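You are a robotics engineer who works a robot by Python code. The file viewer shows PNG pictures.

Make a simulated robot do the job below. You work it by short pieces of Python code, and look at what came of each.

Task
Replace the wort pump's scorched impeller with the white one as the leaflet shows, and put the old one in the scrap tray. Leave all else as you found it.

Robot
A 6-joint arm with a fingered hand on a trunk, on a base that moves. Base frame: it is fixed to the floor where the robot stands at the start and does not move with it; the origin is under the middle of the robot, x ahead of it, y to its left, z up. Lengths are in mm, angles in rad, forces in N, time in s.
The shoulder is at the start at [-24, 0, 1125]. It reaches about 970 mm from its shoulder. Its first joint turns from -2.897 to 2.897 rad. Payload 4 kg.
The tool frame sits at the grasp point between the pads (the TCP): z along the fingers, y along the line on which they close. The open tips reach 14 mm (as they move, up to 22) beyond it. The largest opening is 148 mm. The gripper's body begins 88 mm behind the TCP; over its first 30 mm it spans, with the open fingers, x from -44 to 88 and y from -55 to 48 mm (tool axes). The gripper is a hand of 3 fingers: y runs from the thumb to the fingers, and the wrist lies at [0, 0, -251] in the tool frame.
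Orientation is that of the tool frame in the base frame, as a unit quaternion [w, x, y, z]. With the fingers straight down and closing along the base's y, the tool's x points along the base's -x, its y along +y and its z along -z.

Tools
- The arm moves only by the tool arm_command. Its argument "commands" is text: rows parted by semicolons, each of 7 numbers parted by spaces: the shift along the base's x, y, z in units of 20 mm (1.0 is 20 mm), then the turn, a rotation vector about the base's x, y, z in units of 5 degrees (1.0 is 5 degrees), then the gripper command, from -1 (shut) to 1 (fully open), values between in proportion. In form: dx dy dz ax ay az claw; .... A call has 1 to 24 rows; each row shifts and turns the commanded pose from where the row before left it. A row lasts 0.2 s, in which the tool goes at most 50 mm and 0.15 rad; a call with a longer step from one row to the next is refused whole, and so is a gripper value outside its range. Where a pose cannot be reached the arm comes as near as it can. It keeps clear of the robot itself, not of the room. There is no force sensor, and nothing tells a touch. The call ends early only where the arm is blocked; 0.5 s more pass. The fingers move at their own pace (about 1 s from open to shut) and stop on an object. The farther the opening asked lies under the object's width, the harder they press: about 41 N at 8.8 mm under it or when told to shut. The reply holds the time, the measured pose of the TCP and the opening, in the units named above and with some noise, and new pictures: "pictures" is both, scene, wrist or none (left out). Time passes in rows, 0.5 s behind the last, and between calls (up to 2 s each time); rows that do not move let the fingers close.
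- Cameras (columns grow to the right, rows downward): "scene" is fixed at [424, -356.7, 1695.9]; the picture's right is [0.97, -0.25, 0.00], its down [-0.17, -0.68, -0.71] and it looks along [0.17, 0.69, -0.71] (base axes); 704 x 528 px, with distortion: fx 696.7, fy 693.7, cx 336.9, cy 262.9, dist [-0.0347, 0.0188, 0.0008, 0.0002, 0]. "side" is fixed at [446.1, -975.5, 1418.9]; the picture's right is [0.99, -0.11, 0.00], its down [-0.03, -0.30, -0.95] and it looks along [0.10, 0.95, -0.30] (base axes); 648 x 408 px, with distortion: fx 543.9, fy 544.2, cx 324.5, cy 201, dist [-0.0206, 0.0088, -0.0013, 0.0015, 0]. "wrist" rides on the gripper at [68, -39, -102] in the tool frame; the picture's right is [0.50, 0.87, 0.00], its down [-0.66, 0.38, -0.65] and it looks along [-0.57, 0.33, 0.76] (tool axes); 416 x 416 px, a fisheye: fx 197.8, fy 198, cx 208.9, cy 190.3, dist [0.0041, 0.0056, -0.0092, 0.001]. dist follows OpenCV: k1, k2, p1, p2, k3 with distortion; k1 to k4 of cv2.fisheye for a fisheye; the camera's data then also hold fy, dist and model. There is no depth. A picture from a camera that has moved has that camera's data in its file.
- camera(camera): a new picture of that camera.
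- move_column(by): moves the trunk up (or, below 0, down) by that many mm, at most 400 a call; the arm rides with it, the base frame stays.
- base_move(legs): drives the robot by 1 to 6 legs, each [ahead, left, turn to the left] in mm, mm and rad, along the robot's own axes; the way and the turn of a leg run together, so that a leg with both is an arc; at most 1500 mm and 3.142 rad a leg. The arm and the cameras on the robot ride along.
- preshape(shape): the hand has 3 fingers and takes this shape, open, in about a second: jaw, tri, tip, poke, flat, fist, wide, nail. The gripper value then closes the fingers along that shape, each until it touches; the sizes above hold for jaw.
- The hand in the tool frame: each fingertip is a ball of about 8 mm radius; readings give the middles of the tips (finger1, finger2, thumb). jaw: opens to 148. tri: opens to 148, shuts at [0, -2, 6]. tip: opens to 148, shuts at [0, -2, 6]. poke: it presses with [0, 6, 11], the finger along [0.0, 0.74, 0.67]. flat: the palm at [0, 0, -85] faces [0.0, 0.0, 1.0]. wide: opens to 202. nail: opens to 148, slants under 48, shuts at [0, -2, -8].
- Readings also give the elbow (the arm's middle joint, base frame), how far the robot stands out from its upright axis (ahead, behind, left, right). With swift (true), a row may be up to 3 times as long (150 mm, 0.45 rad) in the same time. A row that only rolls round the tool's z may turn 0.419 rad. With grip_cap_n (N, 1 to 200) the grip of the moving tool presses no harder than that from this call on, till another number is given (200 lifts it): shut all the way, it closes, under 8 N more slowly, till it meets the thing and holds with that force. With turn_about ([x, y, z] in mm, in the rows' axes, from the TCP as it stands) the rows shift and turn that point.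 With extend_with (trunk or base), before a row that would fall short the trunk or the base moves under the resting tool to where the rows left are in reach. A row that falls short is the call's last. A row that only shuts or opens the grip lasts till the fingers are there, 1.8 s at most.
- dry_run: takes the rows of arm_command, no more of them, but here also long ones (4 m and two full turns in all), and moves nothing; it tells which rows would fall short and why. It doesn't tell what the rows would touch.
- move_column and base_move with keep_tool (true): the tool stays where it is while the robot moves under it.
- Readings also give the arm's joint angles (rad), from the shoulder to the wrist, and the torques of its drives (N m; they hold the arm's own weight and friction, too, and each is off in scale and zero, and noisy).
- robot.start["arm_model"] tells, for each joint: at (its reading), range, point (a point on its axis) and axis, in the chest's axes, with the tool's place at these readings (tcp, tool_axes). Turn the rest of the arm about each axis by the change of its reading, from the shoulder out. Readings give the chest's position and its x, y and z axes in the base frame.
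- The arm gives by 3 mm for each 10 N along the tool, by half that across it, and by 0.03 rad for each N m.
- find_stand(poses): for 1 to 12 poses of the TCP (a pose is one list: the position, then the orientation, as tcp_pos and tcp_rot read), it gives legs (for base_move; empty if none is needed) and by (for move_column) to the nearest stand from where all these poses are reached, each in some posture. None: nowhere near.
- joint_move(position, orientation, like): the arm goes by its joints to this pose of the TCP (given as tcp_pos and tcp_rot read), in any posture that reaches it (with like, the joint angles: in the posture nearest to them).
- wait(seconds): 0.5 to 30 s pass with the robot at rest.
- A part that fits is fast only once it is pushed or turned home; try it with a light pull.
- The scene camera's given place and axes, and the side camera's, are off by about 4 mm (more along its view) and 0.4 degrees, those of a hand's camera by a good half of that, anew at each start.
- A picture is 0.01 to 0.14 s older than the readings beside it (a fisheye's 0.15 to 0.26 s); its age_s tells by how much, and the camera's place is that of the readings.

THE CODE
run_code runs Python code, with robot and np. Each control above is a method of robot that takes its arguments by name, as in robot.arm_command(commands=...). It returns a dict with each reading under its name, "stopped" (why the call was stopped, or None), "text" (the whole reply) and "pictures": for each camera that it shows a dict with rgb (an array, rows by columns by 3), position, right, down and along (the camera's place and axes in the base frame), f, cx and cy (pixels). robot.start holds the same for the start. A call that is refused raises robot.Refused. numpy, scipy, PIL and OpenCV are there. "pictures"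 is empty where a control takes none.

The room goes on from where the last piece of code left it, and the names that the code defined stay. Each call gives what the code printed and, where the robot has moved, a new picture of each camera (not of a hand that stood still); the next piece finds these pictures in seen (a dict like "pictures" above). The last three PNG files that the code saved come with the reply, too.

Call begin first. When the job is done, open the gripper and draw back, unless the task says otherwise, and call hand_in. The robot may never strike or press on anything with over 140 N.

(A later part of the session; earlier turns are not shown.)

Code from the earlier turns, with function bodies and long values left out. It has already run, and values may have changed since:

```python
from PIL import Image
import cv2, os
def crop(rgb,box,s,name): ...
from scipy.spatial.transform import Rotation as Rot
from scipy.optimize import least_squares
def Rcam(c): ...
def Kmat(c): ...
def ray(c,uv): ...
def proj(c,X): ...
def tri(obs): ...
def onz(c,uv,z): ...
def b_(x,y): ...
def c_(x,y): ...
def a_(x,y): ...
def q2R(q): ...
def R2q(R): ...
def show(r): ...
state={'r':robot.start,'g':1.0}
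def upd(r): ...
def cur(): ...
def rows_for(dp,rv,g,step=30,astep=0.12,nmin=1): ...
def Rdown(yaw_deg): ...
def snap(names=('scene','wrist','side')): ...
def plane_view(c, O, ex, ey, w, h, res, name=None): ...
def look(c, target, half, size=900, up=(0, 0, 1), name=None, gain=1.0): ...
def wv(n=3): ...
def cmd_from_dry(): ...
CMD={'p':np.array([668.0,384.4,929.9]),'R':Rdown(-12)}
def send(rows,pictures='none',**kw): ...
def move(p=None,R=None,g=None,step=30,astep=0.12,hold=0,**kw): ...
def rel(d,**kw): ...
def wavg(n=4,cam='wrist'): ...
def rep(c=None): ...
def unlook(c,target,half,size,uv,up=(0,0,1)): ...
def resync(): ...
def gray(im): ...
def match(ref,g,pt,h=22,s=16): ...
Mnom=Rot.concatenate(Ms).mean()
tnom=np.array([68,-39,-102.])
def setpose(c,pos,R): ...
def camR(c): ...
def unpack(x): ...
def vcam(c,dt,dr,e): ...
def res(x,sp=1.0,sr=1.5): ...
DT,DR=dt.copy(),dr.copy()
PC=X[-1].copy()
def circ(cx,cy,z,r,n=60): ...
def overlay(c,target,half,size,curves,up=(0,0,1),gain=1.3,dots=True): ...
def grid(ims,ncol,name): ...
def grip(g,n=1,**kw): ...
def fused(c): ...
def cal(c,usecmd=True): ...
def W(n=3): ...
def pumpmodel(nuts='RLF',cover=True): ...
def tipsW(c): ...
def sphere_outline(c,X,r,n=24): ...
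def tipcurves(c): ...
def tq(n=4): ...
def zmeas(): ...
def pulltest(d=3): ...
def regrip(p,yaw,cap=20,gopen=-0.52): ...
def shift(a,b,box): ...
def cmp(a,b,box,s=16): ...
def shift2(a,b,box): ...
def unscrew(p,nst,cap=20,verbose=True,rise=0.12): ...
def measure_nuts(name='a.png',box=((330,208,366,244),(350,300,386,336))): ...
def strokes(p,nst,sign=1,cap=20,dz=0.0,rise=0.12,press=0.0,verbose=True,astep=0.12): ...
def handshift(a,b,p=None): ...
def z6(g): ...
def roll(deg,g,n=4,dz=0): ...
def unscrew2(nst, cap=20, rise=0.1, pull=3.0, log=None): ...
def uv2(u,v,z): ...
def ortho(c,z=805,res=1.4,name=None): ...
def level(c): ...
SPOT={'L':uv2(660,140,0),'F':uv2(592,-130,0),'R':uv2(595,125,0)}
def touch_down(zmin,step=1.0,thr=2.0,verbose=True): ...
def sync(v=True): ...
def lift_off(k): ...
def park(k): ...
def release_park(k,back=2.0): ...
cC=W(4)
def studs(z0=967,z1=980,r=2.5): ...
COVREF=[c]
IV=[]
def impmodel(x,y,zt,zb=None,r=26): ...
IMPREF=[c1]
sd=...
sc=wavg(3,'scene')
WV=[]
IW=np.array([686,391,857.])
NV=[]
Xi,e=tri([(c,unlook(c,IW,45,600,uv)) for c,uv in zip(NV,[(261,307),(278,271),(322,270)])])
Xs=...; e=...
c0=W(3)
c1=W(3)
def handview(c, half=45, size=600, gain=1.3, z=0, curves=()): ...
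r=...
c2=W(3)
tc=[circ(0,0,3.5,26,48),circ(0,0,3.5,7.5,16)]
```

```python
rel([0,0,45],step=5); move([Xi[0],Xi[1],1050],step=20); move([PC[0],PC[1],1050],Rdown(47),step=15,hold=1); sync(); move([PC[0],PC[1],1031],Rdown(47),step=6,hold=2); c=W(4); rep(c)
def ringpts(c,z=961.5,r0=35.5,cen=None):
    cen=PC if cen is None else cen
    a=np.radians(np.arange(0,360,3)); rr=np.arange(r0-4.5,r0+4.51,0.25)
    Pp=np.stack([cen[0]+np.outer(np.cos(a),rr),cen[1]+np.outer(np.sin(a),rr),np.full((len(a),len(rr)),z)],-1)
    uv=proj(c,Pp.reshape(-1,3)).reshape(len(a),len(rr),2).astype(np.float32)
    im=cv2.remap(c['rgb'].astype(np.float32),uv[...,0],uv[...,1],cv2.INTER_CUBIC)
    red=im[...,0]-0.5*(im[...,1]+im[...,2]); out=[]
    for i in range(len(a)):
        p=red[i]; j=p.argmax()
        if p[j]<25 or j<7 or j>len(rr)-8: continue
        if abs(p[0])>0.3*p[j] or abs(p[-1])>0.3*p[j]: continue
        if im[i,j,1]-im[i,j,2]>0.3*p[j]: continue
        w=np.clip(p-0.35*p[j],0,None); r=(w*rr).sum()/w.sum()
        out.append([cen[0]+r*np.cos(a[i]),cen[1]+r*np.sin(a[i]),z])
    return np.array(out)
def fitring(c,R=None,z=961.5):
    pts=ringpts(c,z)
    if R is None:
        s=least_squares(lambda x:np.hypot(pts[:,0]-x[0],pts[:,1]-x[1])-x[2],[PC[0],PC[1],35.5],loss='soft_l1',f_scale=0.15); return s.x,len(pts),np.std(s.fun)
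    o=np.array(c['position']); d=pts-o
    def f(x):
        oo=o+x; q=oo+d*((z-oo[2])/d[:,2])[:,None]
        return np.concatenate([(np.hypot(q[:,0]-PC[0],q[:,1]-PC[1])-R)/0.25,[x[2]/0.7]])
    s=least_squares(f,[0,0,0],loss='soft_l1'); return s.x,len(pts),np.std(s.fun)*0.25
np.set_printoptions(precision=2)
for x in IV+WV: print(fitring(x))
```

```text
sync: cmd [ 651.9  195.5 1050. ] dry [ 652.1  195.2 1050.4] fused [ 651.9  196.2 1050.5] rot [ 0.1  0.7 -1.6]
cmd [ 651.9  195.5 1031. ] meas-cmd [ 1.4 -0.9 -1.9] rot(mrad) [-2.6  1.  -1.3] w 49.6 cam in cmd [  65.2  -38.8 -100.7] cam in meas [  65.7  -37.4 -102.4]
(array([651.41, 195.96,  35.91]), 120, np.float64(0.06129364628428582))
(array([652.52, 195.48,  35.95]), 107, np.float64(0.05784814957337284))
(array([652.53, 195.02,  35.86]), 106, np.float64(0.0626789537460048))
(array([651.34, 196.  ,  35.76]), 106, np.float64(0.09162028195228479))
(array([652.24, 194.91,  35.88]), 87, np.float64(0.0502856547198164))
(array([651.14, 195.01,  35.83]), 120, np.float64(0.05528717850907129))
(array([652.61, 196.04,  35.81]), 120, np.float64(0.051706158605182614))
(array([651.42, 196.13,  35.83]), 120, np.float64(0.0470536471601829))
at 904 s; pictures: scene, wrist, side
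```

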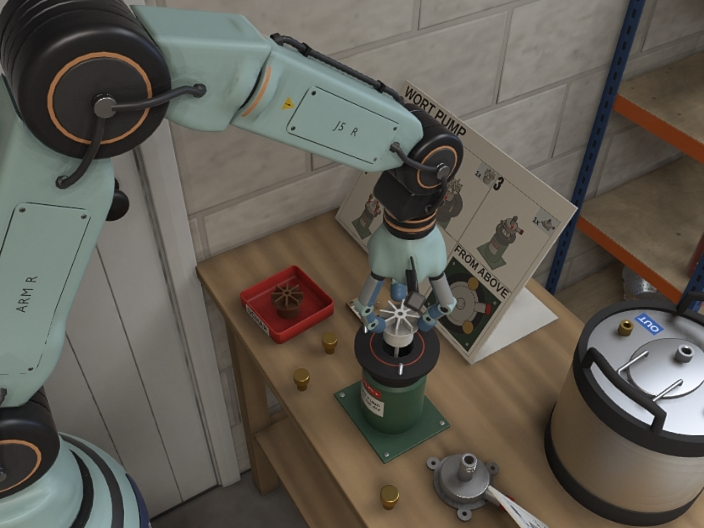

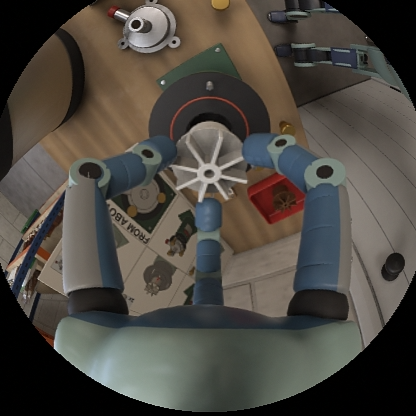

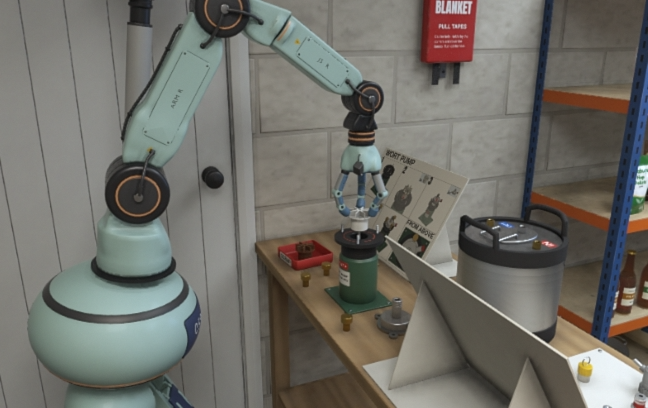

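```python
RR=35.85
def reg(c):
    x,n_,s=fitring(c,RR); d=setpose(c,np.array(c['position'])+x,camR(c)); d['tp']=c['tp']+x; d['fit']=(x,n_,s); return d
def hubhole(c,zt):
    # centroid of the dark bore on plane z=zt near the tool axis
    cen=c['tp'][:2]; res=8; h=7
    im=plane_view(c,[cen[0]-h,cen[1]-h,zt],[1,0,0],[0,1,0],2*h,2*h,res).astype(float).mean(2)
    xs=(np.arange(im.shape[0])+.5)/res-h; Xg,Yg=np.meshgrid(xs,xs); cx=cy=0
    for it in range(4):
        rr=np.hypot(Xg-cx,Yg-cy); ring=np.median(im[(rr>4.6)&(rr<6)]); lo=np.percentile(im[rr<3],30)
        w=np.clip((ring-im)/(ring-lo)*1.6-0.3,0,1)*(rr<4.8); cx=(w*Xg).sum()/w.sum(); cy=(w*Yg).sum()/w.sum()
    return np.array([cen[0]+cx,cen[1]+cy]),np.sqrt(w.sum()/np.pi)/res
for x in IMPREF:
    d=reg(x); h,rad=hubhole(d,d['tp'][2]-3.5)
    print('tcp',d['tp']-[PC[0],PC[1],0],'n',d['fit'][1],'hub',h-PC[:2],round(rad,2),'rot',(d['tR']*Rdown(47).inv()).as_rotvec()*1000)
d=reg(c)
for dz in (3.5,4.2): h,rad=hubhole(d,d['tp'][2]-dz); print('NEW tcp',d['tp']-[PC[0],PC[1],0],'n',d['fit'][1],'hub',h-PC[:2],round(rad,2),'rot',(d['tR']*Rdown(47).inv()).as_rotvec()*1000)
sd2=wavg(4,'side'); sc2=wavg(4,'scene')
grid([look(sd,[PC[0],PC[1],985],40,600,gain=1.4),look(sc,[PC[0],PC[1],985],40,600,gain=1.5),handview(IMPREF[-1],z=25),look(sd2,[PC[0],PC[1],985],40,600,gain=1.2),look(sc2,[PC[0],PC[1],985],40,600,gain=1.2),handview(c,z=25,gain=1.1)],3,'a.png')
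```

```text
tcp [ -0.94  -0.64 980.34] n 55 hub [-0.06  0.91] 3.3 rot [-0.89 -0.64  0.98]
tcp [ -0.7   -0.19 982.06] n 46 hub [0.25 0.91] 3.41 rot [-2.18 -2.14  0.68]
tcp [ -0.65  -0.34 984.54] n 42 hub [0.3  0.89] 3.4 rot [-1.4  -4.45  1.11]
tcp [ -0.83  -0.18 988.2 ] n 40 hub [0.14 0.85] 3.37 rot [-3.02 -1.87  0.07]
tcp [ -0.74  -0.25 990.6 ] n 41 hub [0.15 0.94] 3.37 rot [-3.13 -1.36  0.84]
tcp [ -0.2    0.1  993.67] n 43 hub [0.52 1.08] 3.34 rot [-3.68 -2.15  1.69]
tcp [ -0.02  -0.3  998.42] n 45 hub [0.33 1.11] 3.43 rot [-1.54 -1.75 -0.58]
tcp [  -0.4    -1.5  1002.38] n 47 hub [0.2  0.29] 3.4 rot [-0.43 -1.76 -1.53]
tcp [   0.42   -0.87 1006.75] n 50 hub [0.84 0.92] 3.4 rot [-1.72 -0.3   1.28]
tcp [   0.46   -0.98 1010.11] n 52 hub [0.73 0.72] 3.44 rot [-2.22 -2.48  0.18]
tcp [   0.45   -0.98 1015.04] n 55 hub [0.7  0.74] 3.45 rot [-0.69 -1.67  1.09]
tcp [   0.17   -2.01 1017.6 ] n 57 hub [ 0.43 -0.27] 3.46 rot [-0.36 -3.23  1.73]
tcp [   0.69   -1.36 1022.18] n 59 hub [0.94 0.35] 3.44 rot [-2.37 -2.56  0.9 ]
tcp [   0.32   -1.15 1026.59] n 61 hub [0.57 0.56] 3.43 rot [-1.25 -2.18  0.59]
tcp [  -0.07   -0.74 1030.4 ] n 63 hub [0.18 0.97] 3.42 rot [-2.52 -1.21 -0.01]
NEW tcp [   0.08   -1.06 1029.94] n 62 hub [ 0.12 -1.88] 3.27 rot [-2.42  2.55 -1.31]
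NEW tcp [   0.08   -1.06 1029.94] n 62 hub [ 0.23 -1.39] 3.29 rot [-2.42  2.55 -1.31]
at 904 s; pictures: a.png
```

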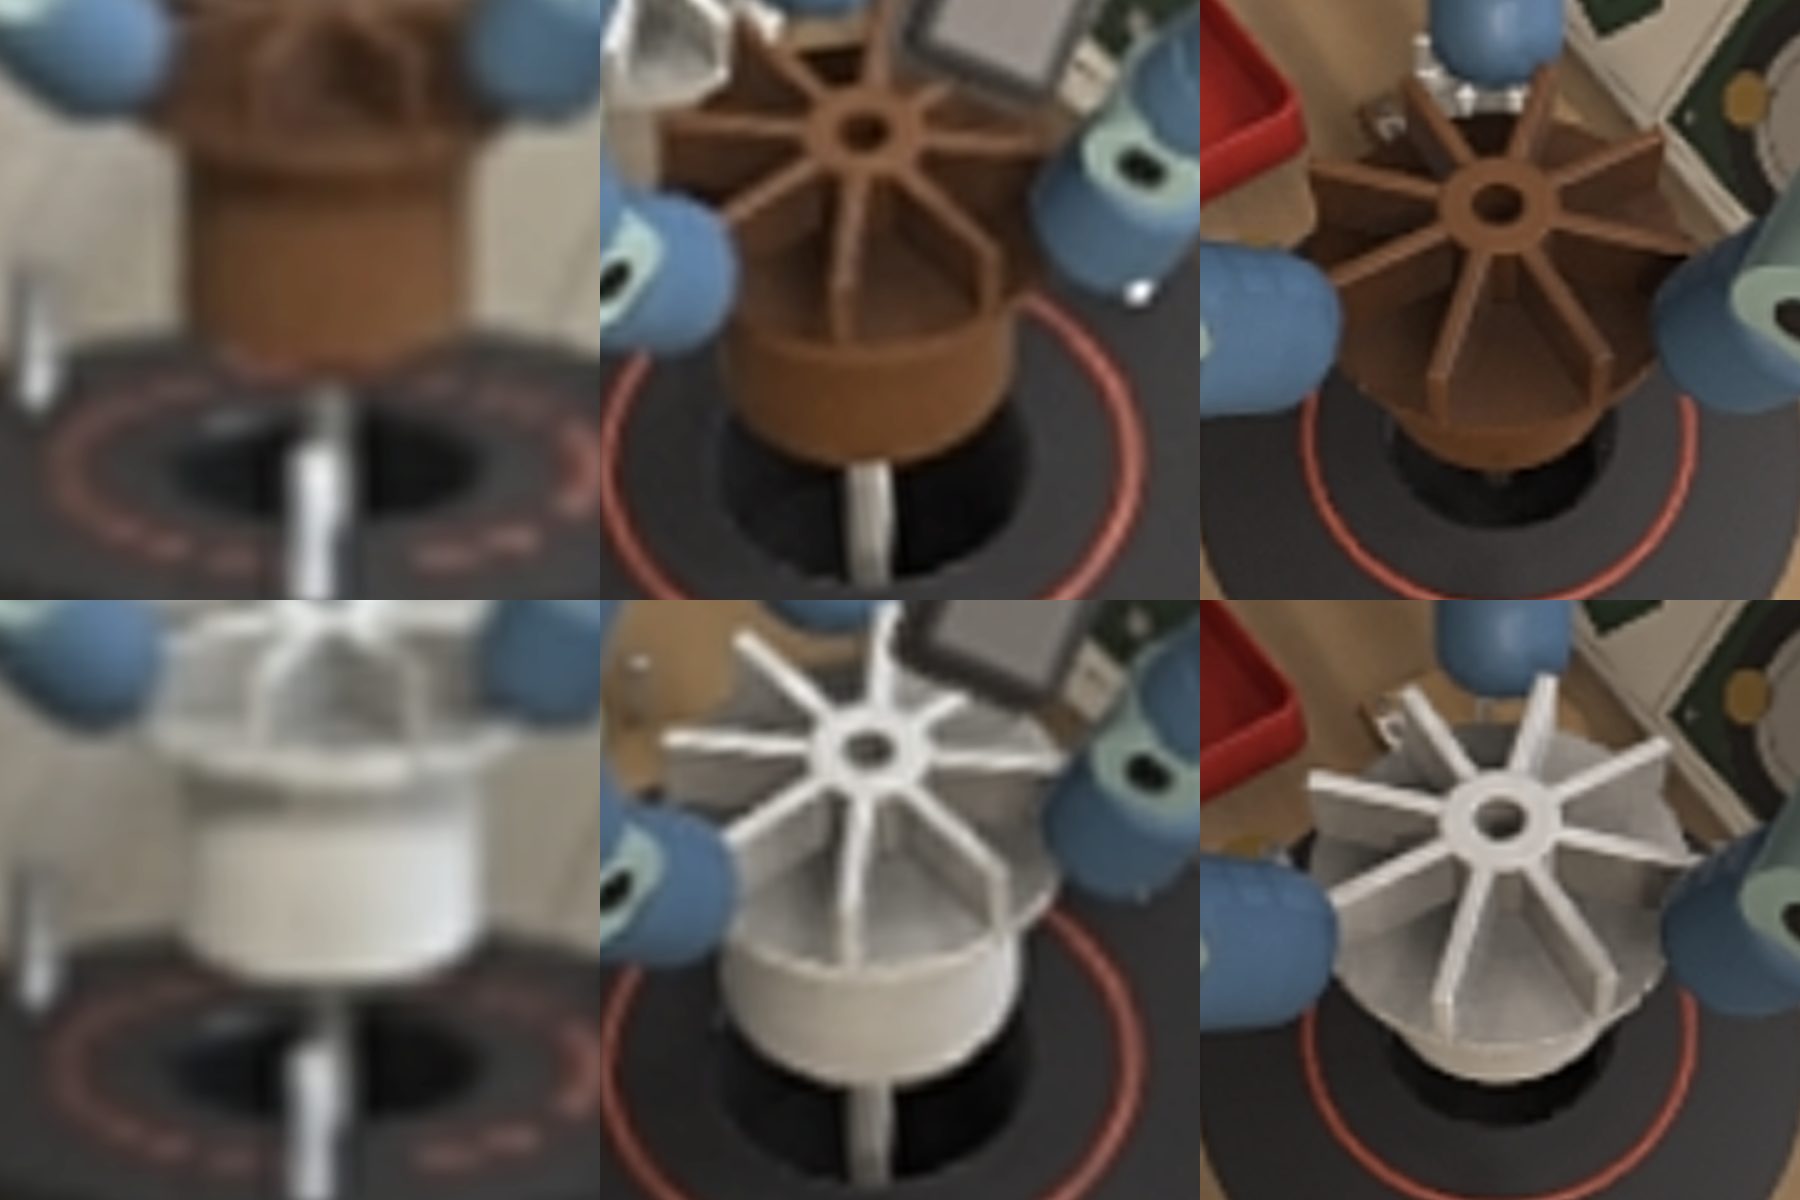

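```python
def imp_err():
    d=reg(W(3)); h,rad=hubhole(d,d['tp'][2]-4.2); return h-PC[:2]-np.array([0.2,0.85]),d
rel([-0.1,2.3,-5.5],step=2,hold=2)
for i in range(3):
    e,d=imp_err(); print(e,d['tp'],d['fit'])
    if np.linalg.norm(e)<0.3: break
    rel([-e[0]*0.8,-e[1]*0.8,0],hold=2)
ok=touch_down(1014,thr=2.5); print('contact',ok)
e,d=imp_err(); print(e,d['tp'])
grid([look(wavg(3,'side'),[PC[0],PC[1],985],40,600,gain=1.2),look(wavg(3,'scene'),[PC[0],PC[1],985],40,600,gain=1.2),handview(d,z=25,gain=1.1)],3,'a.png')
```

```text
[-0.53  1.1 ] [ 651.38  197.79 1025.46] (array([-0.35,  0.2 , -0.01]), 61, np.float64(0.048073078242207155))
[-0.48  1.11] [ 651.42  197.8  1025.35] (array([-0.53,  0.63, -0.13]), 60, np.float64(0.042485500186973384))
[ 0.15 -0.29] [ 652.07  196.4  1025.31] (array([-0.96,  0.11, -0.73]), 60, np.float64(0.06411607437639383))
z 1024.5 dz 1.1 t2 -16.1 t4 -5.9 t5 -0.03
z 1023.5 dz 2.0 t2 -15.7 t4 -5.7 t5 -0.06
z 1022.5 dz 0.5 t2 -16.4 t4 -5.9 t5 -0.06
z 1021.5 dz -0.1 t2 -16.2 t4 -6.0 t5 -0.02
z 1020.5 dz 0.8 t2 -15.8 t4 -5.9 t5 -0.04
z 1019.5 dz 0.4 t2 -16.3 t4 -5.9 t5 -0.06
z 1018.5 dz 0.6 t2 -16.0 t4 -6.0 t5 -0.13
z 1017.5 dz -0.5 t2 -15.8 t4 -6.1 t5 -0.02
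z 1016.5 dz -1.1 t2 -16.0 t4 -5.8 t5 -0.01
z 1015.5 dz -0.9 t2 -16.2 t4 -5.8 t5 -0.02
z 1014.5 dz -0.0 t2 -16.0 t4 -5.7 t5 -0.07
contact False
[ 0.79 -0.31] [ 652.65  196.16 1014.45]
at 913 s; pictures: scene, wrist, side, a.png
```

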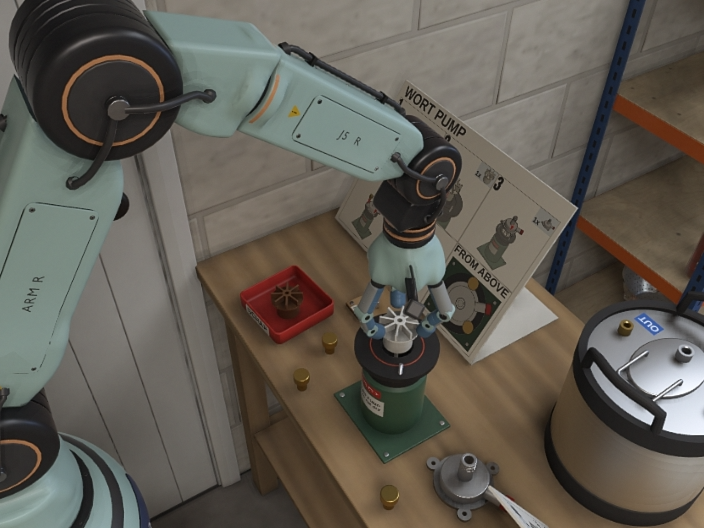

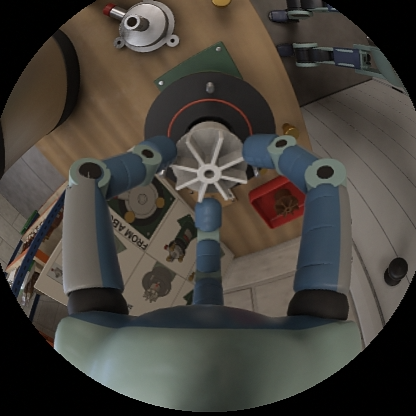

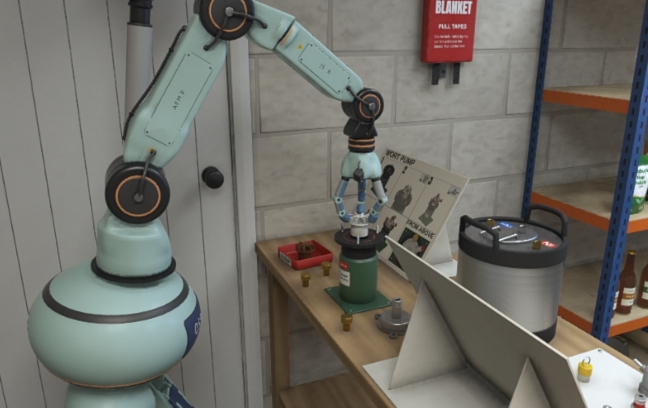

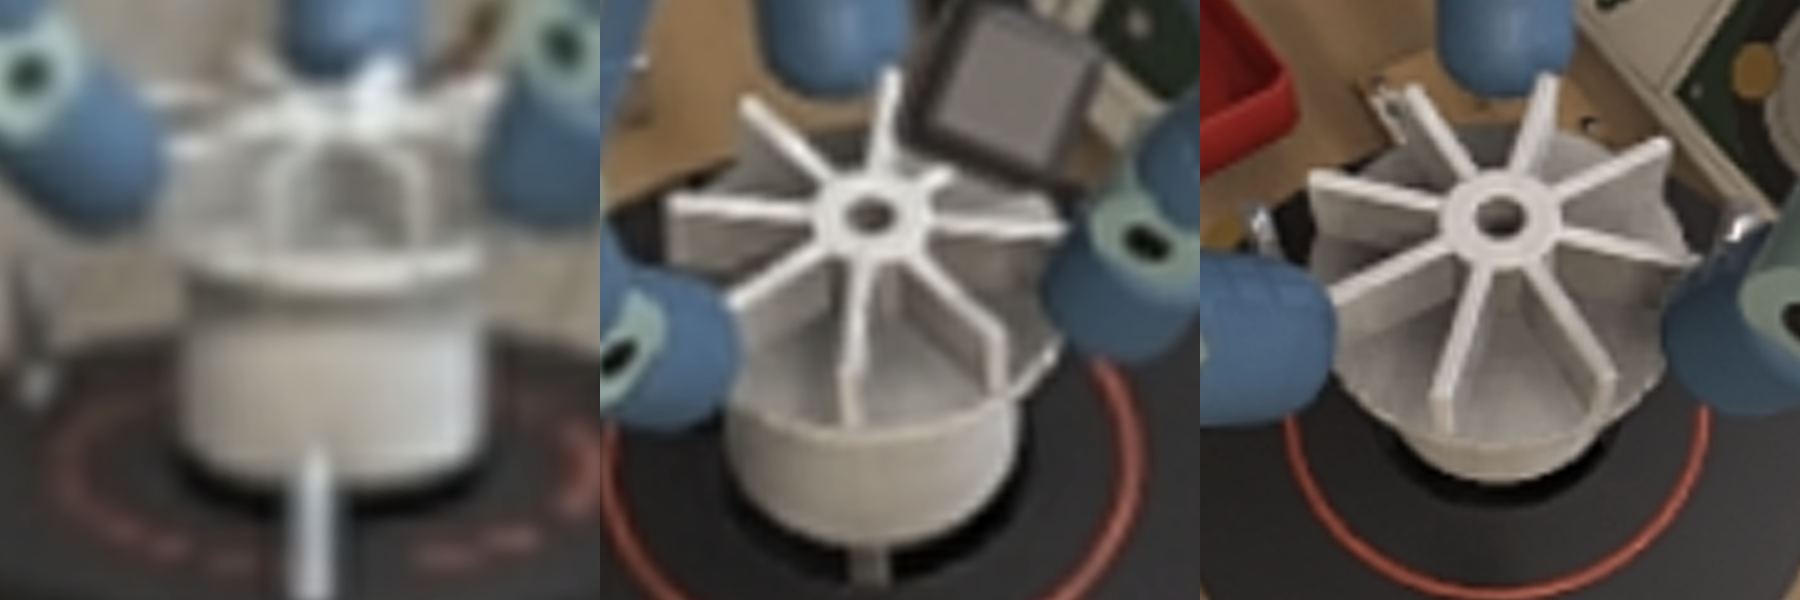

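```python
rel([-0.5,0.2,0])
def lower(zmin,step=1.0,thr=2.5):
    base=[]
    for i in range(2):
        t=send([z6(state['g'])])['joint torques']; base.append(t[1]+t[3])
    while CMD['p'][2]-step>=zmin-1e-6:
        r=send([[0,0,-step/20,0,0,0,state['g']]]); t=np.array(r['joint torques']); dz=r['tcp_pos'][2]-CMD['p'][2]
        val=t[1]+t[3]; print('z %.1f dz %.1f t1 %.1f t2 %.1f t4 %.1f t5 %.2f %.2f'%(CMD['p'][2],dz,t[0],t[1],t[3],t[4],t[5]))
        if val-np.median(base[:6])>thr: return True
        base.append(val)
    return False
ok=lower(988,step=1.5)
if not ok: ok=lower(976,step=1.0,thr=3.0)
print(ok); e,d=imp_err(); print(e,d['tp'])
grid([look(wavg(3,'side'),[PC[0],PC[1],975],40,600,gain=1.2),look(wavg(3,'scene'),[PC[0],PC[1],975],40,600,gain=1.2),handview(d,z=10,gain=1.1)],3,'a.png')
```

```text
z 1013.0 dz -1.6 t1 -0.6 t2 -16.2 t4 -5.6 t5 -0.05 0.04
z 1011.5 dz -0.0 t1 -0.6 t2 -16.1 t4 -5.6 t5 0.00 0.03
z 1010.0 dz -0.2 t1 -0.6 t2 -16.2 t4 -5.6 t5 0.00 -0.03
z 1008.5 dz -1.4 t1 -0.6 t2 -16.4 t4 -5.7 t5 -0.03 -0.01
z 1007.0 dz -0.5 t1 -0.6 t2 -16.4 t4 -5.7 t5 -0.01 -0.02
z 1005.5 dz 0.6 t1 -0.6 t2 -16.1 t4 -5.7 t5 0.00 -0.06
z 1004.0 dz -0.3 t1 -0.3 t2 -16.4 t4 -5.6 t5 0.07 0.06
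z 1002.5 dz 0.8 t1 -0.2 t2 -16.9 t4 -5.5 t5 0.13 -0.04
z 1001.0 dz 0.1 t1 -0.5 t2 -16.5 t4 -5.7 t5 0.07 -0.02
z 999.5 dz 0.5 t1 -0.6 t2 -16.2 t4 -5.6 t5 0.18 0.08
z 998.0 dz -1.2 t1 -0.6 t2 -16.5 t4 -5.5 t5 0.06 0.04
z 996.5 dz -0.1 t1 -0.7 t2 -16.7 t4 -5.6 t5 0.05 0.06
z 995.0 dz -0.4 t1 -0.3 t2 -16.7 t4 -6.2 t5 0.03 -0.02
z 993.5 dz 0.1 t1 -0.8 t2 -16.6 t4 -5.3 t5 -0.03 -0.04
z 992.0 dz -0.8 t1 -0.5 t2 -16.6 t4 -5.5 t5 -0.01 -0.03
z 990.5 dz -0.0 t1 -0.6 t2 -16.6 t4 -5.5 t5 0.00 -0.03
z 989.0 dz -0.7 t1 -0.6 t2 -16.8 t4 -5.7 t5 0.00 -0.08
z 988.0 dz -0.1 t1 -0.6 t2 -16.8 t4 -5.6 t5 -0.02 -0.06
z 987.0 dz 0.8 t1 -0.7 t2 -16.2 t4 -5.7 t5 -0.01 -0.07
z 986.0 dz -0.8 t1 -0.7 t2 -16.9 t4 -5.6 t5 -0.01 0.00
z 985.0 dz -1.5 t1 -0.5 t2 -16.8 t4 -5.4 t5 0.00 -0.04
z 984.0 dz -0.4 t1 -0.7 t2 -17.2 t4 -5.6 t5 0.02 0.03
z 983.0 dz -0.7 t1 -0.6 t2 -16.8 t4 -5.4 t5 0.01 -0.03
z 982.0 dz -2.3 t1 -0.6 t2 -16.9 t4 -5.5 t5 0.01 -0.04
z 981.0 dz 0.6 t1 -1.1 t2 -16.2 t4 -5.7 t5 -0.04 -0.07
z 980.0 dz 1.4 t1 -0.4 t2 -15.6 t4 -4.6 t5 0.02 0.07
z 979.0 dz 2.1 t1 -0.4 t2 -13.7 t4 -3.8 t5 0.03 -0.12
True
[ 0.14 -0.31] [652.07 195.91 980.36]
at 928 s; pictures: scene, wrist, side, a.png
```

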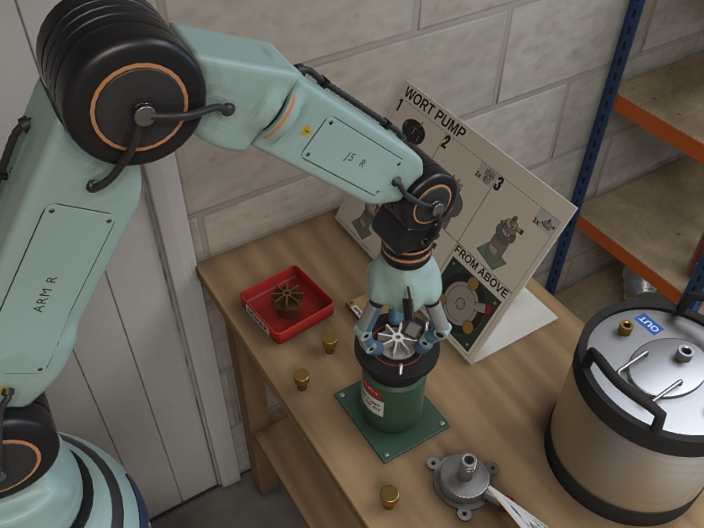

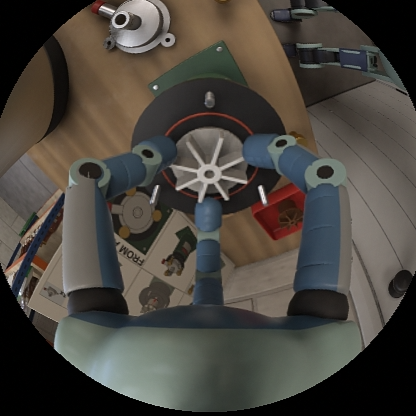

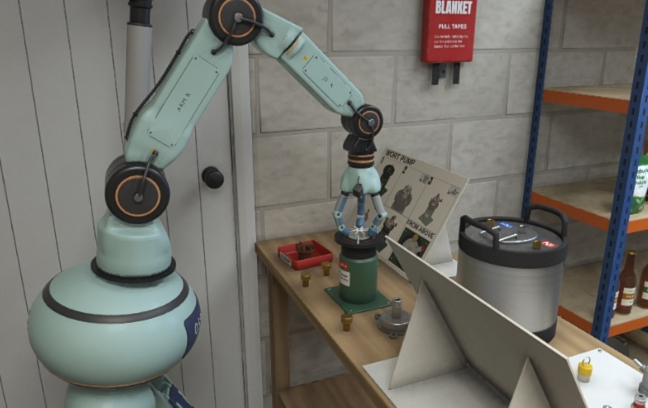

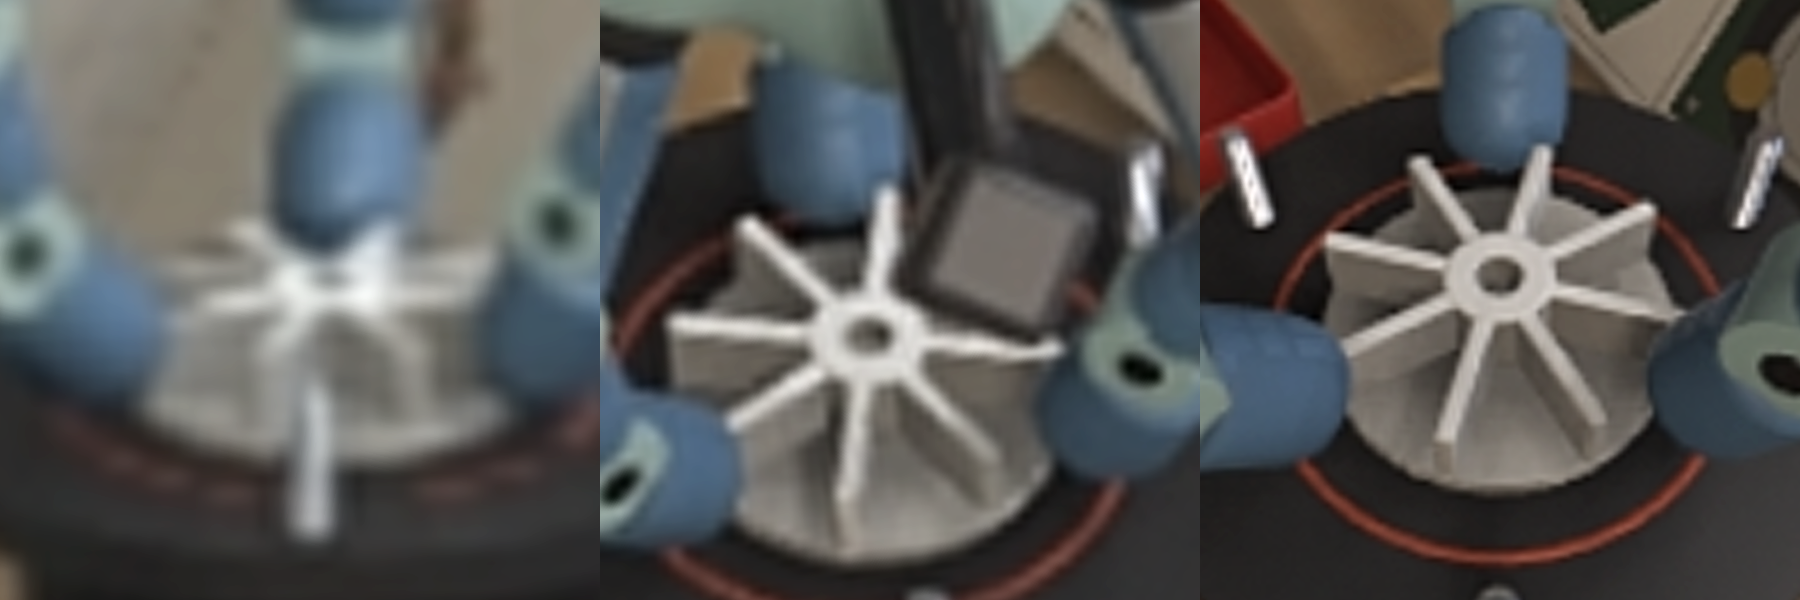

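```python
rel([0,0,1.5],hold=1); grip(-0.25,2); grip(-0.08,1); rel([0,0,20],step=6); grip(0.6,1)
NW=[]
for p,yaw in [([652,196,1020],47),([652,196,1020],-13),([610,183,1020],-13)]:
    move(p,Rdown(yaw),hold=2); NW.append(reg(W(4)))
old=[reg(IV[2]),reg(IV[1]),reg(IV[4])]
grid([overlay(c,[PC[0],PC[1],970],45,600,impmodel(PC[0],PC[1],977.5),gain=1.3) for c in old+NW],3,'a.png')
```

```text
at 937 s; pictures: scene, wrist, side, a.png
```

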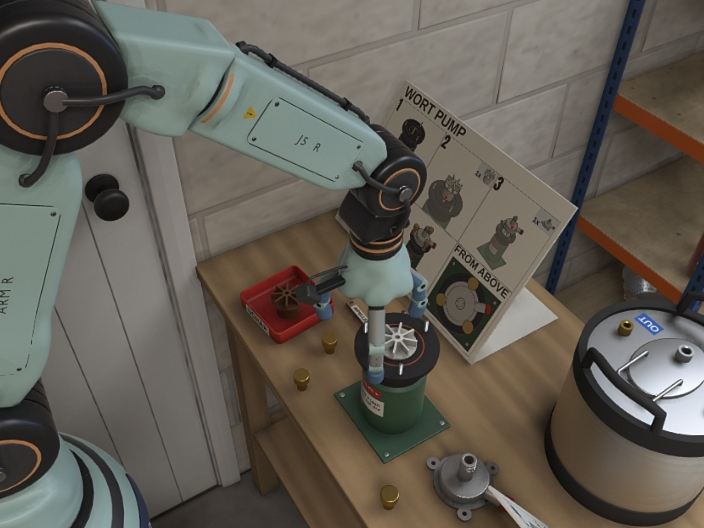

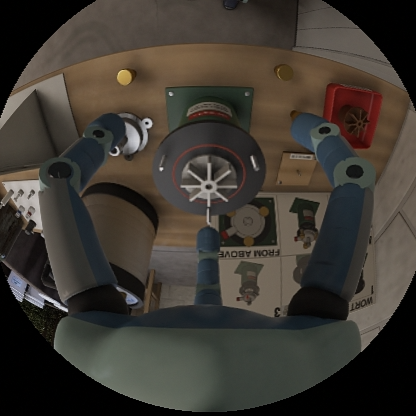

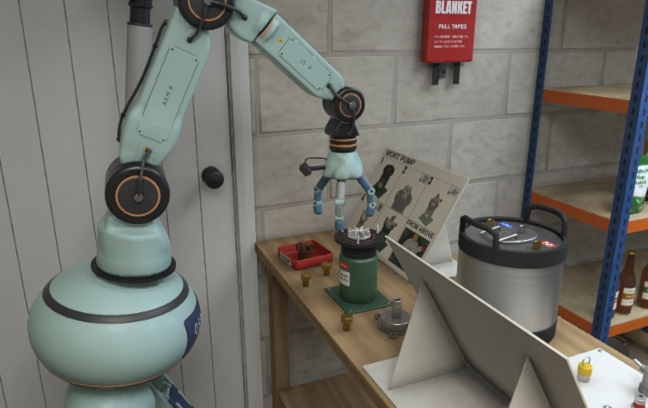

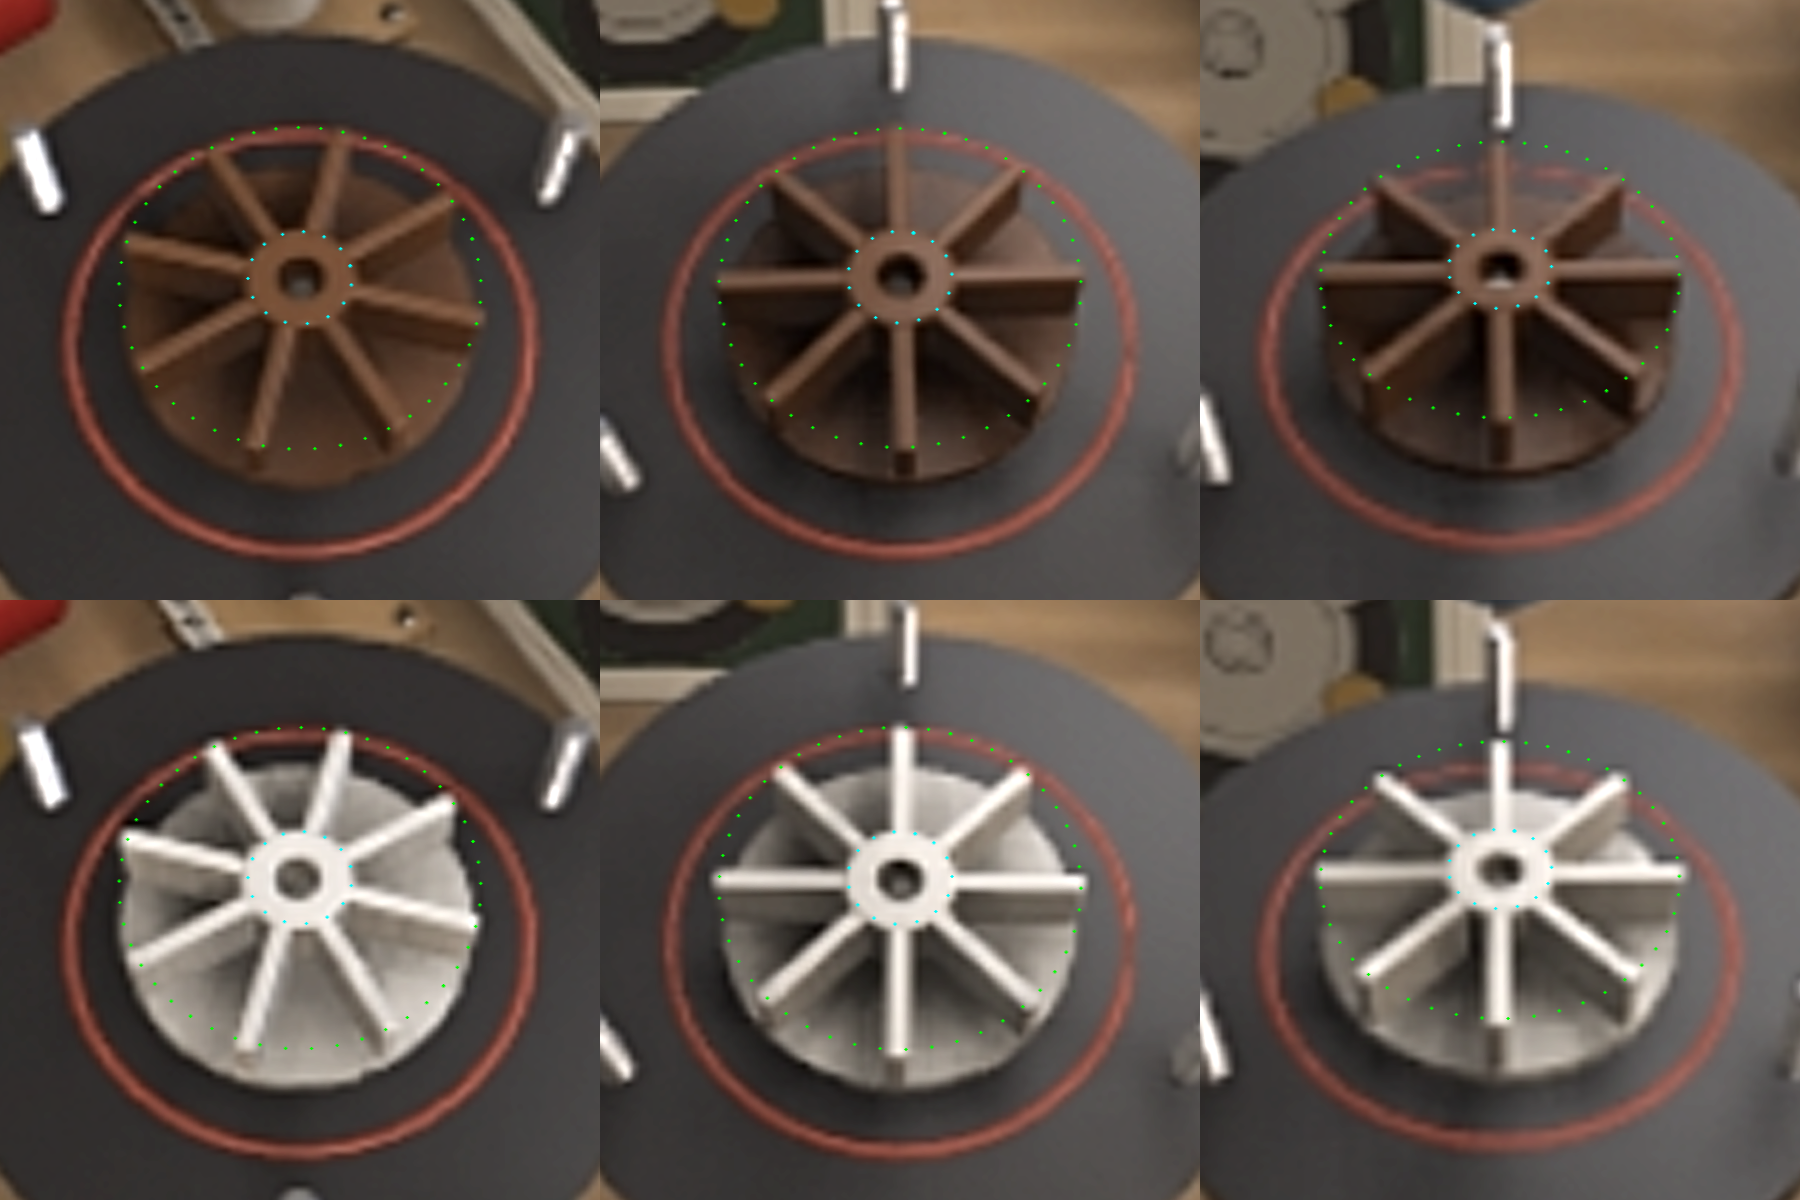

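```python
TH0=17.0
ST={k:np.array([PC[0]+48*np.cos(np.radians(TH0+a)),PC[1]+48*np.sin(np.radians(TH0+a))]) for k,a in zip('RLF',(0,120,240))}
RV=[reg(x) for x in (IV[0],WV[0],IV[1],IV[2],IV[3])]+NW[:2]
ims=[]
for k in 'RLF':
    s=ST[k]
    for c in RV:
        ims.append(overlay(c,[s[0],s[1],972],13,250,[circ(s[0],s[1],980.5,2.5,12),circ(s[0],s[1],961.5,2.5,12)],gain=1.0))
grid(ims,7,'a.png'); print(ST)
```

```text
{'R': array([697.76, 209.54]), 'L': array([616.75, 228.24]), 'F': array([641.06, 148.74])}
at 937 s; pictures: a.png
```

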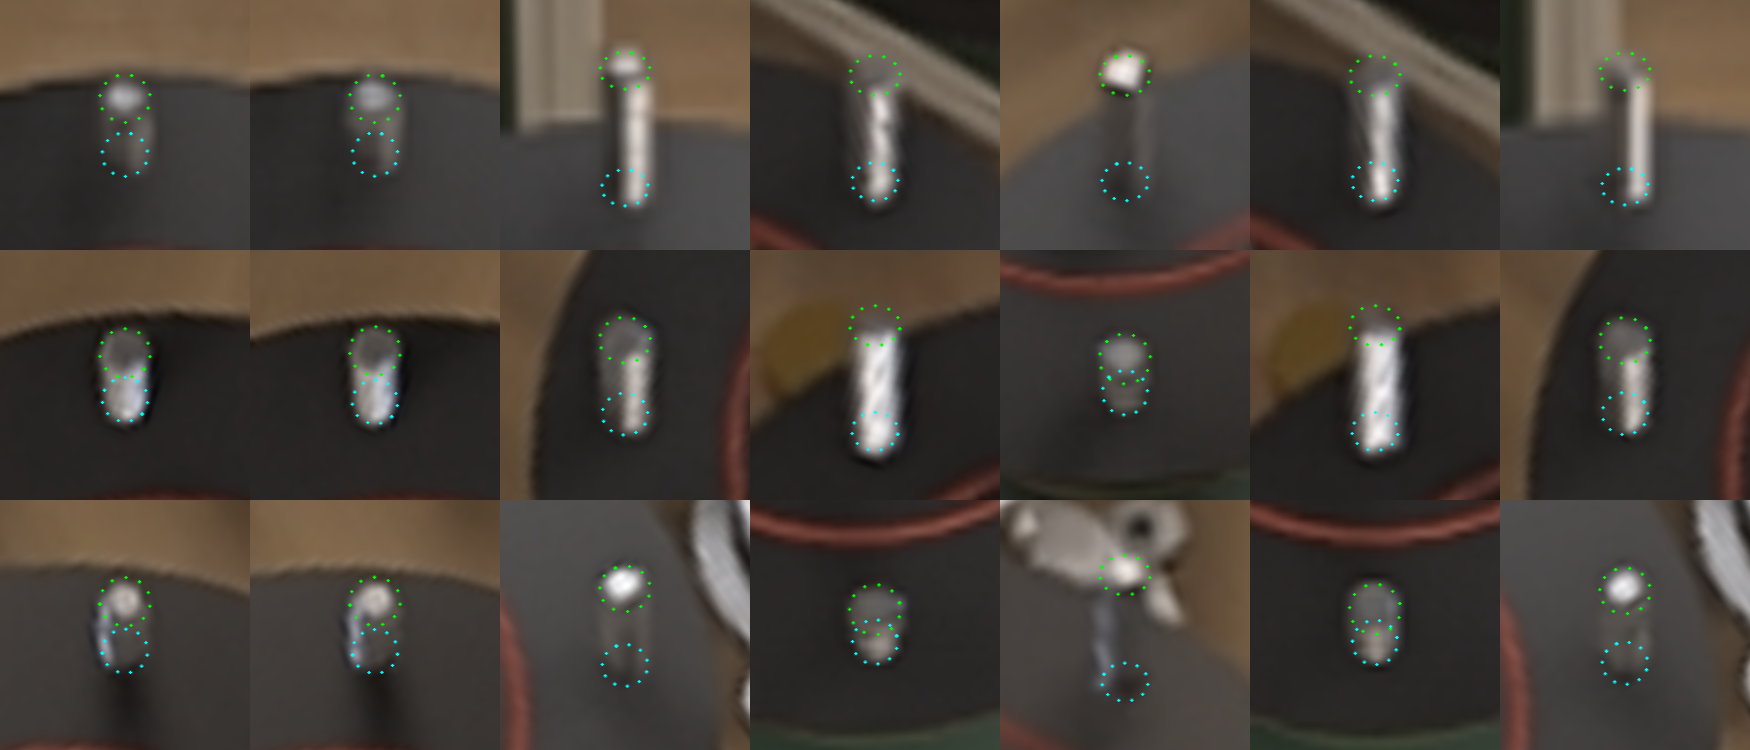

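```python
def edgepts(c,z=958,r0=56.5,h=4.5,thr=6):
    a=np.radians(np.arange(0,360,2)); rr=np.arange(r0-h,r0+h+.01,0.25)
    Pp=np.stack([PC[0]+np.outer(np.cos(a),rr),PC[1]+np.outer(np.sin(a),rr),np.full((len(a),len(rr)),z)],-1)
    uv=proj(c,Pp.reshape(-1,3)).reshape(len(a),len(rr),2).astype(np.float32)
    im=cv2.remap(c['rgb'].astype(np.float32),uv[...,0],uv[...,1],cv2.INTER_CUBIC); out=[]
    for i in range(len(a)):
        A=im[i,2:7].mean(0); B=im[i,-6:-1].mean(0)
        if A.max()>125 or A.max()-A.min()>9 or im[i,0:7].std(0).max()>4 or im[i,-6:].std(0).max()>5: continue
        if not (B[0]-B[2]>22 and B[0]>A[0]+20): continue   # wood behind
        p=(im[i]-A)@(B-A)/((B-A)@(B-A))
        j=np.where((p[:-1]<0.5)&(p[1:]>=0.5))[0]
        if len(j)!=1: continue
        j=j[0]; r=rr[j]+0.25*(0.5-p[j])/(p[j+1]-p[j])
        out.append([PC[0]+r*np.cos(a[i]),PC[1]+r*np.sin(a[i]),z])
    return np.array(out)
def sil_r(o,pts,z1,z2):
    # silhouette measure: least radial distance of the ray between heights z1 and z2
    d=pts-o; zs=np.linspace(z1,z2,9); q=o+d[None]*((zs[:,None]-o[2])/d[None,:,2])[...,None]
    return np.hypot(q[...,0]-PC[0],q[...,1]-PC[1]).min(0)
allv=[reg(x) for x in IV+WV+IMPREF[::3]]+NW
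EP=[(np.array(c['position']),edgepts(c)) for c in allv]; print([len(p) for o,p in EP])
s=least_squares(lambda x:np.concatenate([sil_r(o,p,x[1],x[2])-x[0] for o,p in EP if len(p)]),[56.5,961,953],loss='soft_l1',f_scale=0.15); FL=s.x; print(FL,np.std(s.fun))
def reg2(c,zs=0.6):
    pts=edgepts(c); o=np.array(c['position'])
    try: rp=ringpts(c)
    except: rp=[]
    def f(x):
        r=[(sil_r(o+x,pts+x,FL[1],FL[2])-FL[0])/0.3,[x[2]/zs],x[:2]/2]
        if len(rp)>5:
            d=rp-o; oo=o+x; q=oo+d*((961.5-oo[2])/d[:,2])[:,None]; r.append((np.hypot(q[:,0]-PC[0],q[:,1]-PC[1])-RR)/0.25)
        return np.concatenate(r)
    s=least_squares(f,[0,0,0],loss='soft_l1'); x=s.x
    d=setpose(c,o+x,camR(c)); d['tp']=c['tp']+x; d['fit']=(x,len(pts),len(rp),round(float(np.median(np.abs(s.fun))*0.3),3)); return d
for x in COVREF: d=reg2(x); print(d['tp']-[PC[0],PC[1],0],d['fit'])
sp=SPOT['C']; move([620,183,1060],g=-0.4); move([sp[0],sp[1],1060]); move([sp[0],sp[1]-2,890],step=20,hold=2); sync(); cc=W(4)
Image.fromarray(plane_view(cc,[sp[0]+80,sp[1]+80,805],[0,-1,0],[-1,0,0],160,160,5)).save('a.png')
```

```text
[122, 43, 71, 51, 50, 116, 71, 47, 39, 41, 46, 50, 53, 68, 42, 51]
[ 57.8  961.25 952.54] 0.16344711968297027
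[   0.58    0.38 1003.75] (array([ 0.02, -0.22, -0.05]), 34, 0, 0.08)
[   0.62    0.69 1006.28] (array([ 0.27, -0.16, -0.2 ]), 32, 0, 0.067)
[  -0.36   -0.14 1009.03] (array([-0.  , -0.41, -0.66]), 30, 0, 0.096)
[  -0.84    0.43 1013.03] (array([-0.21, -0.15, -0.23]), 28, 0, 0.029)
[  -0.61    1.13 1015.66] (array([-0.27,  0.17, -0.2 ]), 27, 0, 0.066)
[   0.35    0.9  1018.66] (array([0.1 , 0.26, 0.03]), 31, 0, 0.051)
[  -0.36    0.39 1021.05] (array([ 0.43,  0.  , -0.26]), 28, 0, 0.069)
[  -0.15    0.39 1024.89] (array([ 0.46, -0.36, -1.01]), 26, 0, 0.052)
[   0.1     0.58 1029.59] (array([ 0.36,  0.31, -0.12]), 25, 0, 0.052)
sync: cmd [714.53  56.93 890.  ] dry [715.81  56.42 889.78] fused [714.79  57.31 889.43] rot [-0.88  1.52  0.08]
at 942 s; pictures: scene, wrist, side, a.png
```

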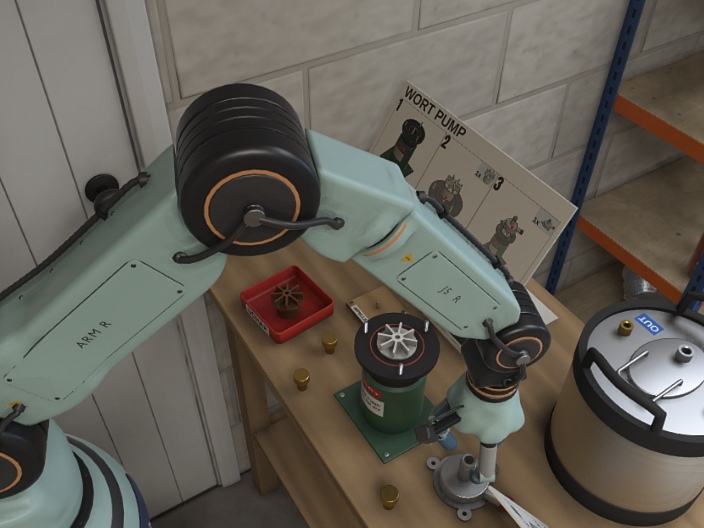

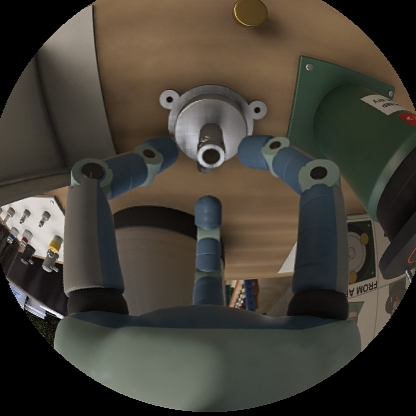

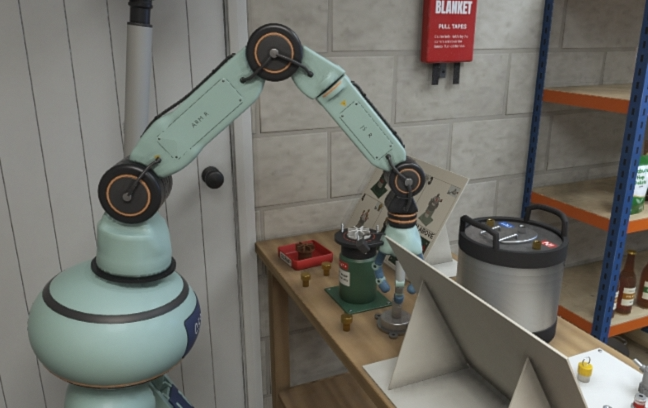

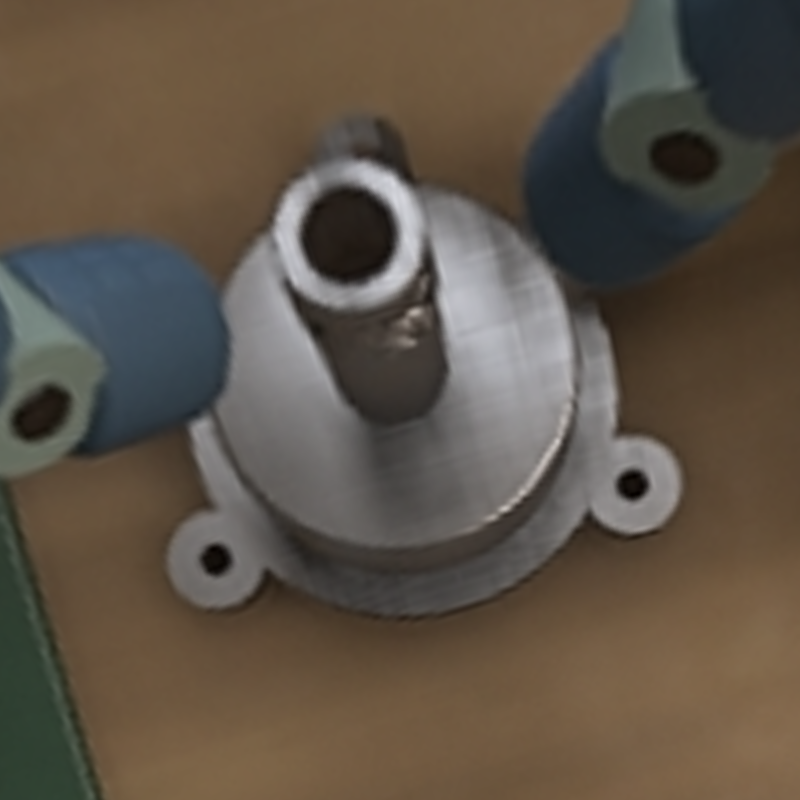

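```python
def hole(c,xy,z,r=3.1):
    res=8; h=8
    for rep_ in range(2):
        im=plane_view(c,[xy[0]-h,xy[1]-h,z],[1,0,0],[0,1,0],2*h,2*h,res).astype(float).mean(2)
        xs=(np.arange(im.shape[0])+.5)/res-h; Xg,Yg=np.meshgrid(xs,xs); cx=cy=0
        for it in range(5):
            rr=np.hypot(Xg-cx,Yg-cy); ring=np.median(im[(rr>r+1.6)&(rr<r+3.2)]); lo=np.percentile(im[rr<r],40)
            w=np.clip((ring-im)/max(ring-lo,5)*2.0-0.4,0,1)*(rr<r+1.6); cx=(w*Xg).sum()/w.sum(); cy=(w*Yg).sum()/w.sum()
        xy=np.array([xy[0]+cx,xy[1]+cy])
    return xy,np.sqrt(w.sum()/np.pi)/res
def coverpose(c,gL,gF,z,fixz=False):
    L,r1=hole(c,gL,z); F,r2=hole(c,gF,z); o=np.array(c['position'])
    s=1.0 if fixz else 83.14/np.linalg.norm(L-F)
    L=o[:2]+(L-o[:2])*s; F=o[:2]+(F-o[:2])*s; zz=o[2]+(z-o[2])*s
    d=(L-F)/np.linalg.norm(L-F); nrm=np.array([d[1],-d[0]]); cen=(L+F)/2+24*nrm
    return dict(cen=cen,th=np.degrees(np.arctan2(nrm[1],nrm[0])),z=zz,L=L,F=F,r=(round(r1*s,2),round(r2*s,2)),dist=np.linalg.norm(L-F))
cp=coverpose(cc,[sp[0]+80-559/5,sp[1]+80-216/5],[sp[0]+80-484/5,sp[1]+80-633/5],805); print(cp)
for x in COVREF[-3:]:
    d=reg2(x); q=coverpose(d,ST['L'],ST['F'],d['tp'][2]-36.5); print(q['cen']-PC[:2],q['th'],q['z']-d['tp'][2],q['r'])
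yawC=-13+(cp['th']-17)
move([cp['cen'][0],cp['cen'][1],875],Rdown(yawC),step=8); move([cp['cen'][0],cp['cen'][1],843.5],step=6,hold=2); c0=W(4); rep(c0)
q=coverpose(c0,cp['L'],cp['F'],cp['z']); print(q,c0['tp'])
grid([handview(x,half=70,z=25,size=800,gain=1.1) for x in (cC,c0)],2,'a.png')
```

```text
{'cen': array([712.83,  57.98]), 'th': np.float64(10.207713503637002), 'z': np.float64(808.1851150906463), 'L': array([681.84,  94.64]), 'F': array([696.57,  12.81]), 'r': (np.float64(3.12), np.float64(3.14)), 'dist': np.float64(83.14)}
[-0.23 -0.43] 16.020033776526105 -35.58698921903601 (np.float64(3.17), np.float64(3.23))
[-0.41 -0.88] 12.30346424141667 -35.211296017663926 (np.float64(3.21), np.float64(3.1))
[-0.29 -1.13] 11.317179312407621 -34.505352951724035 (np.float64(3.21), np.float64(2.89))
cmd [712.83  57.98 843.5 ] meas-cmd [-1.93 -0.78  0.2 ] rot(mrad) [-1.28  4.29  3.63] w 44.1 cam in cmd [  66.19  -38.5  -101.54] cam in meas [  65.14  -37.15 -101.01]
{'cen': array([713.93,  57.2 ]), 'th': np.float64(10.139101485063444), 'z': np.float64(805.9479853039804), 'L': array([682.99,  93.89]), 'F': array([697.62,  12.05]), 'r': (np.float64(3.19), np.float64(3.14)), 'dist': np.float64(83.14000000000003)} [712.32  58.02 843.88]
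at 945 s; pictures: scene, wrist, side, a.png
```

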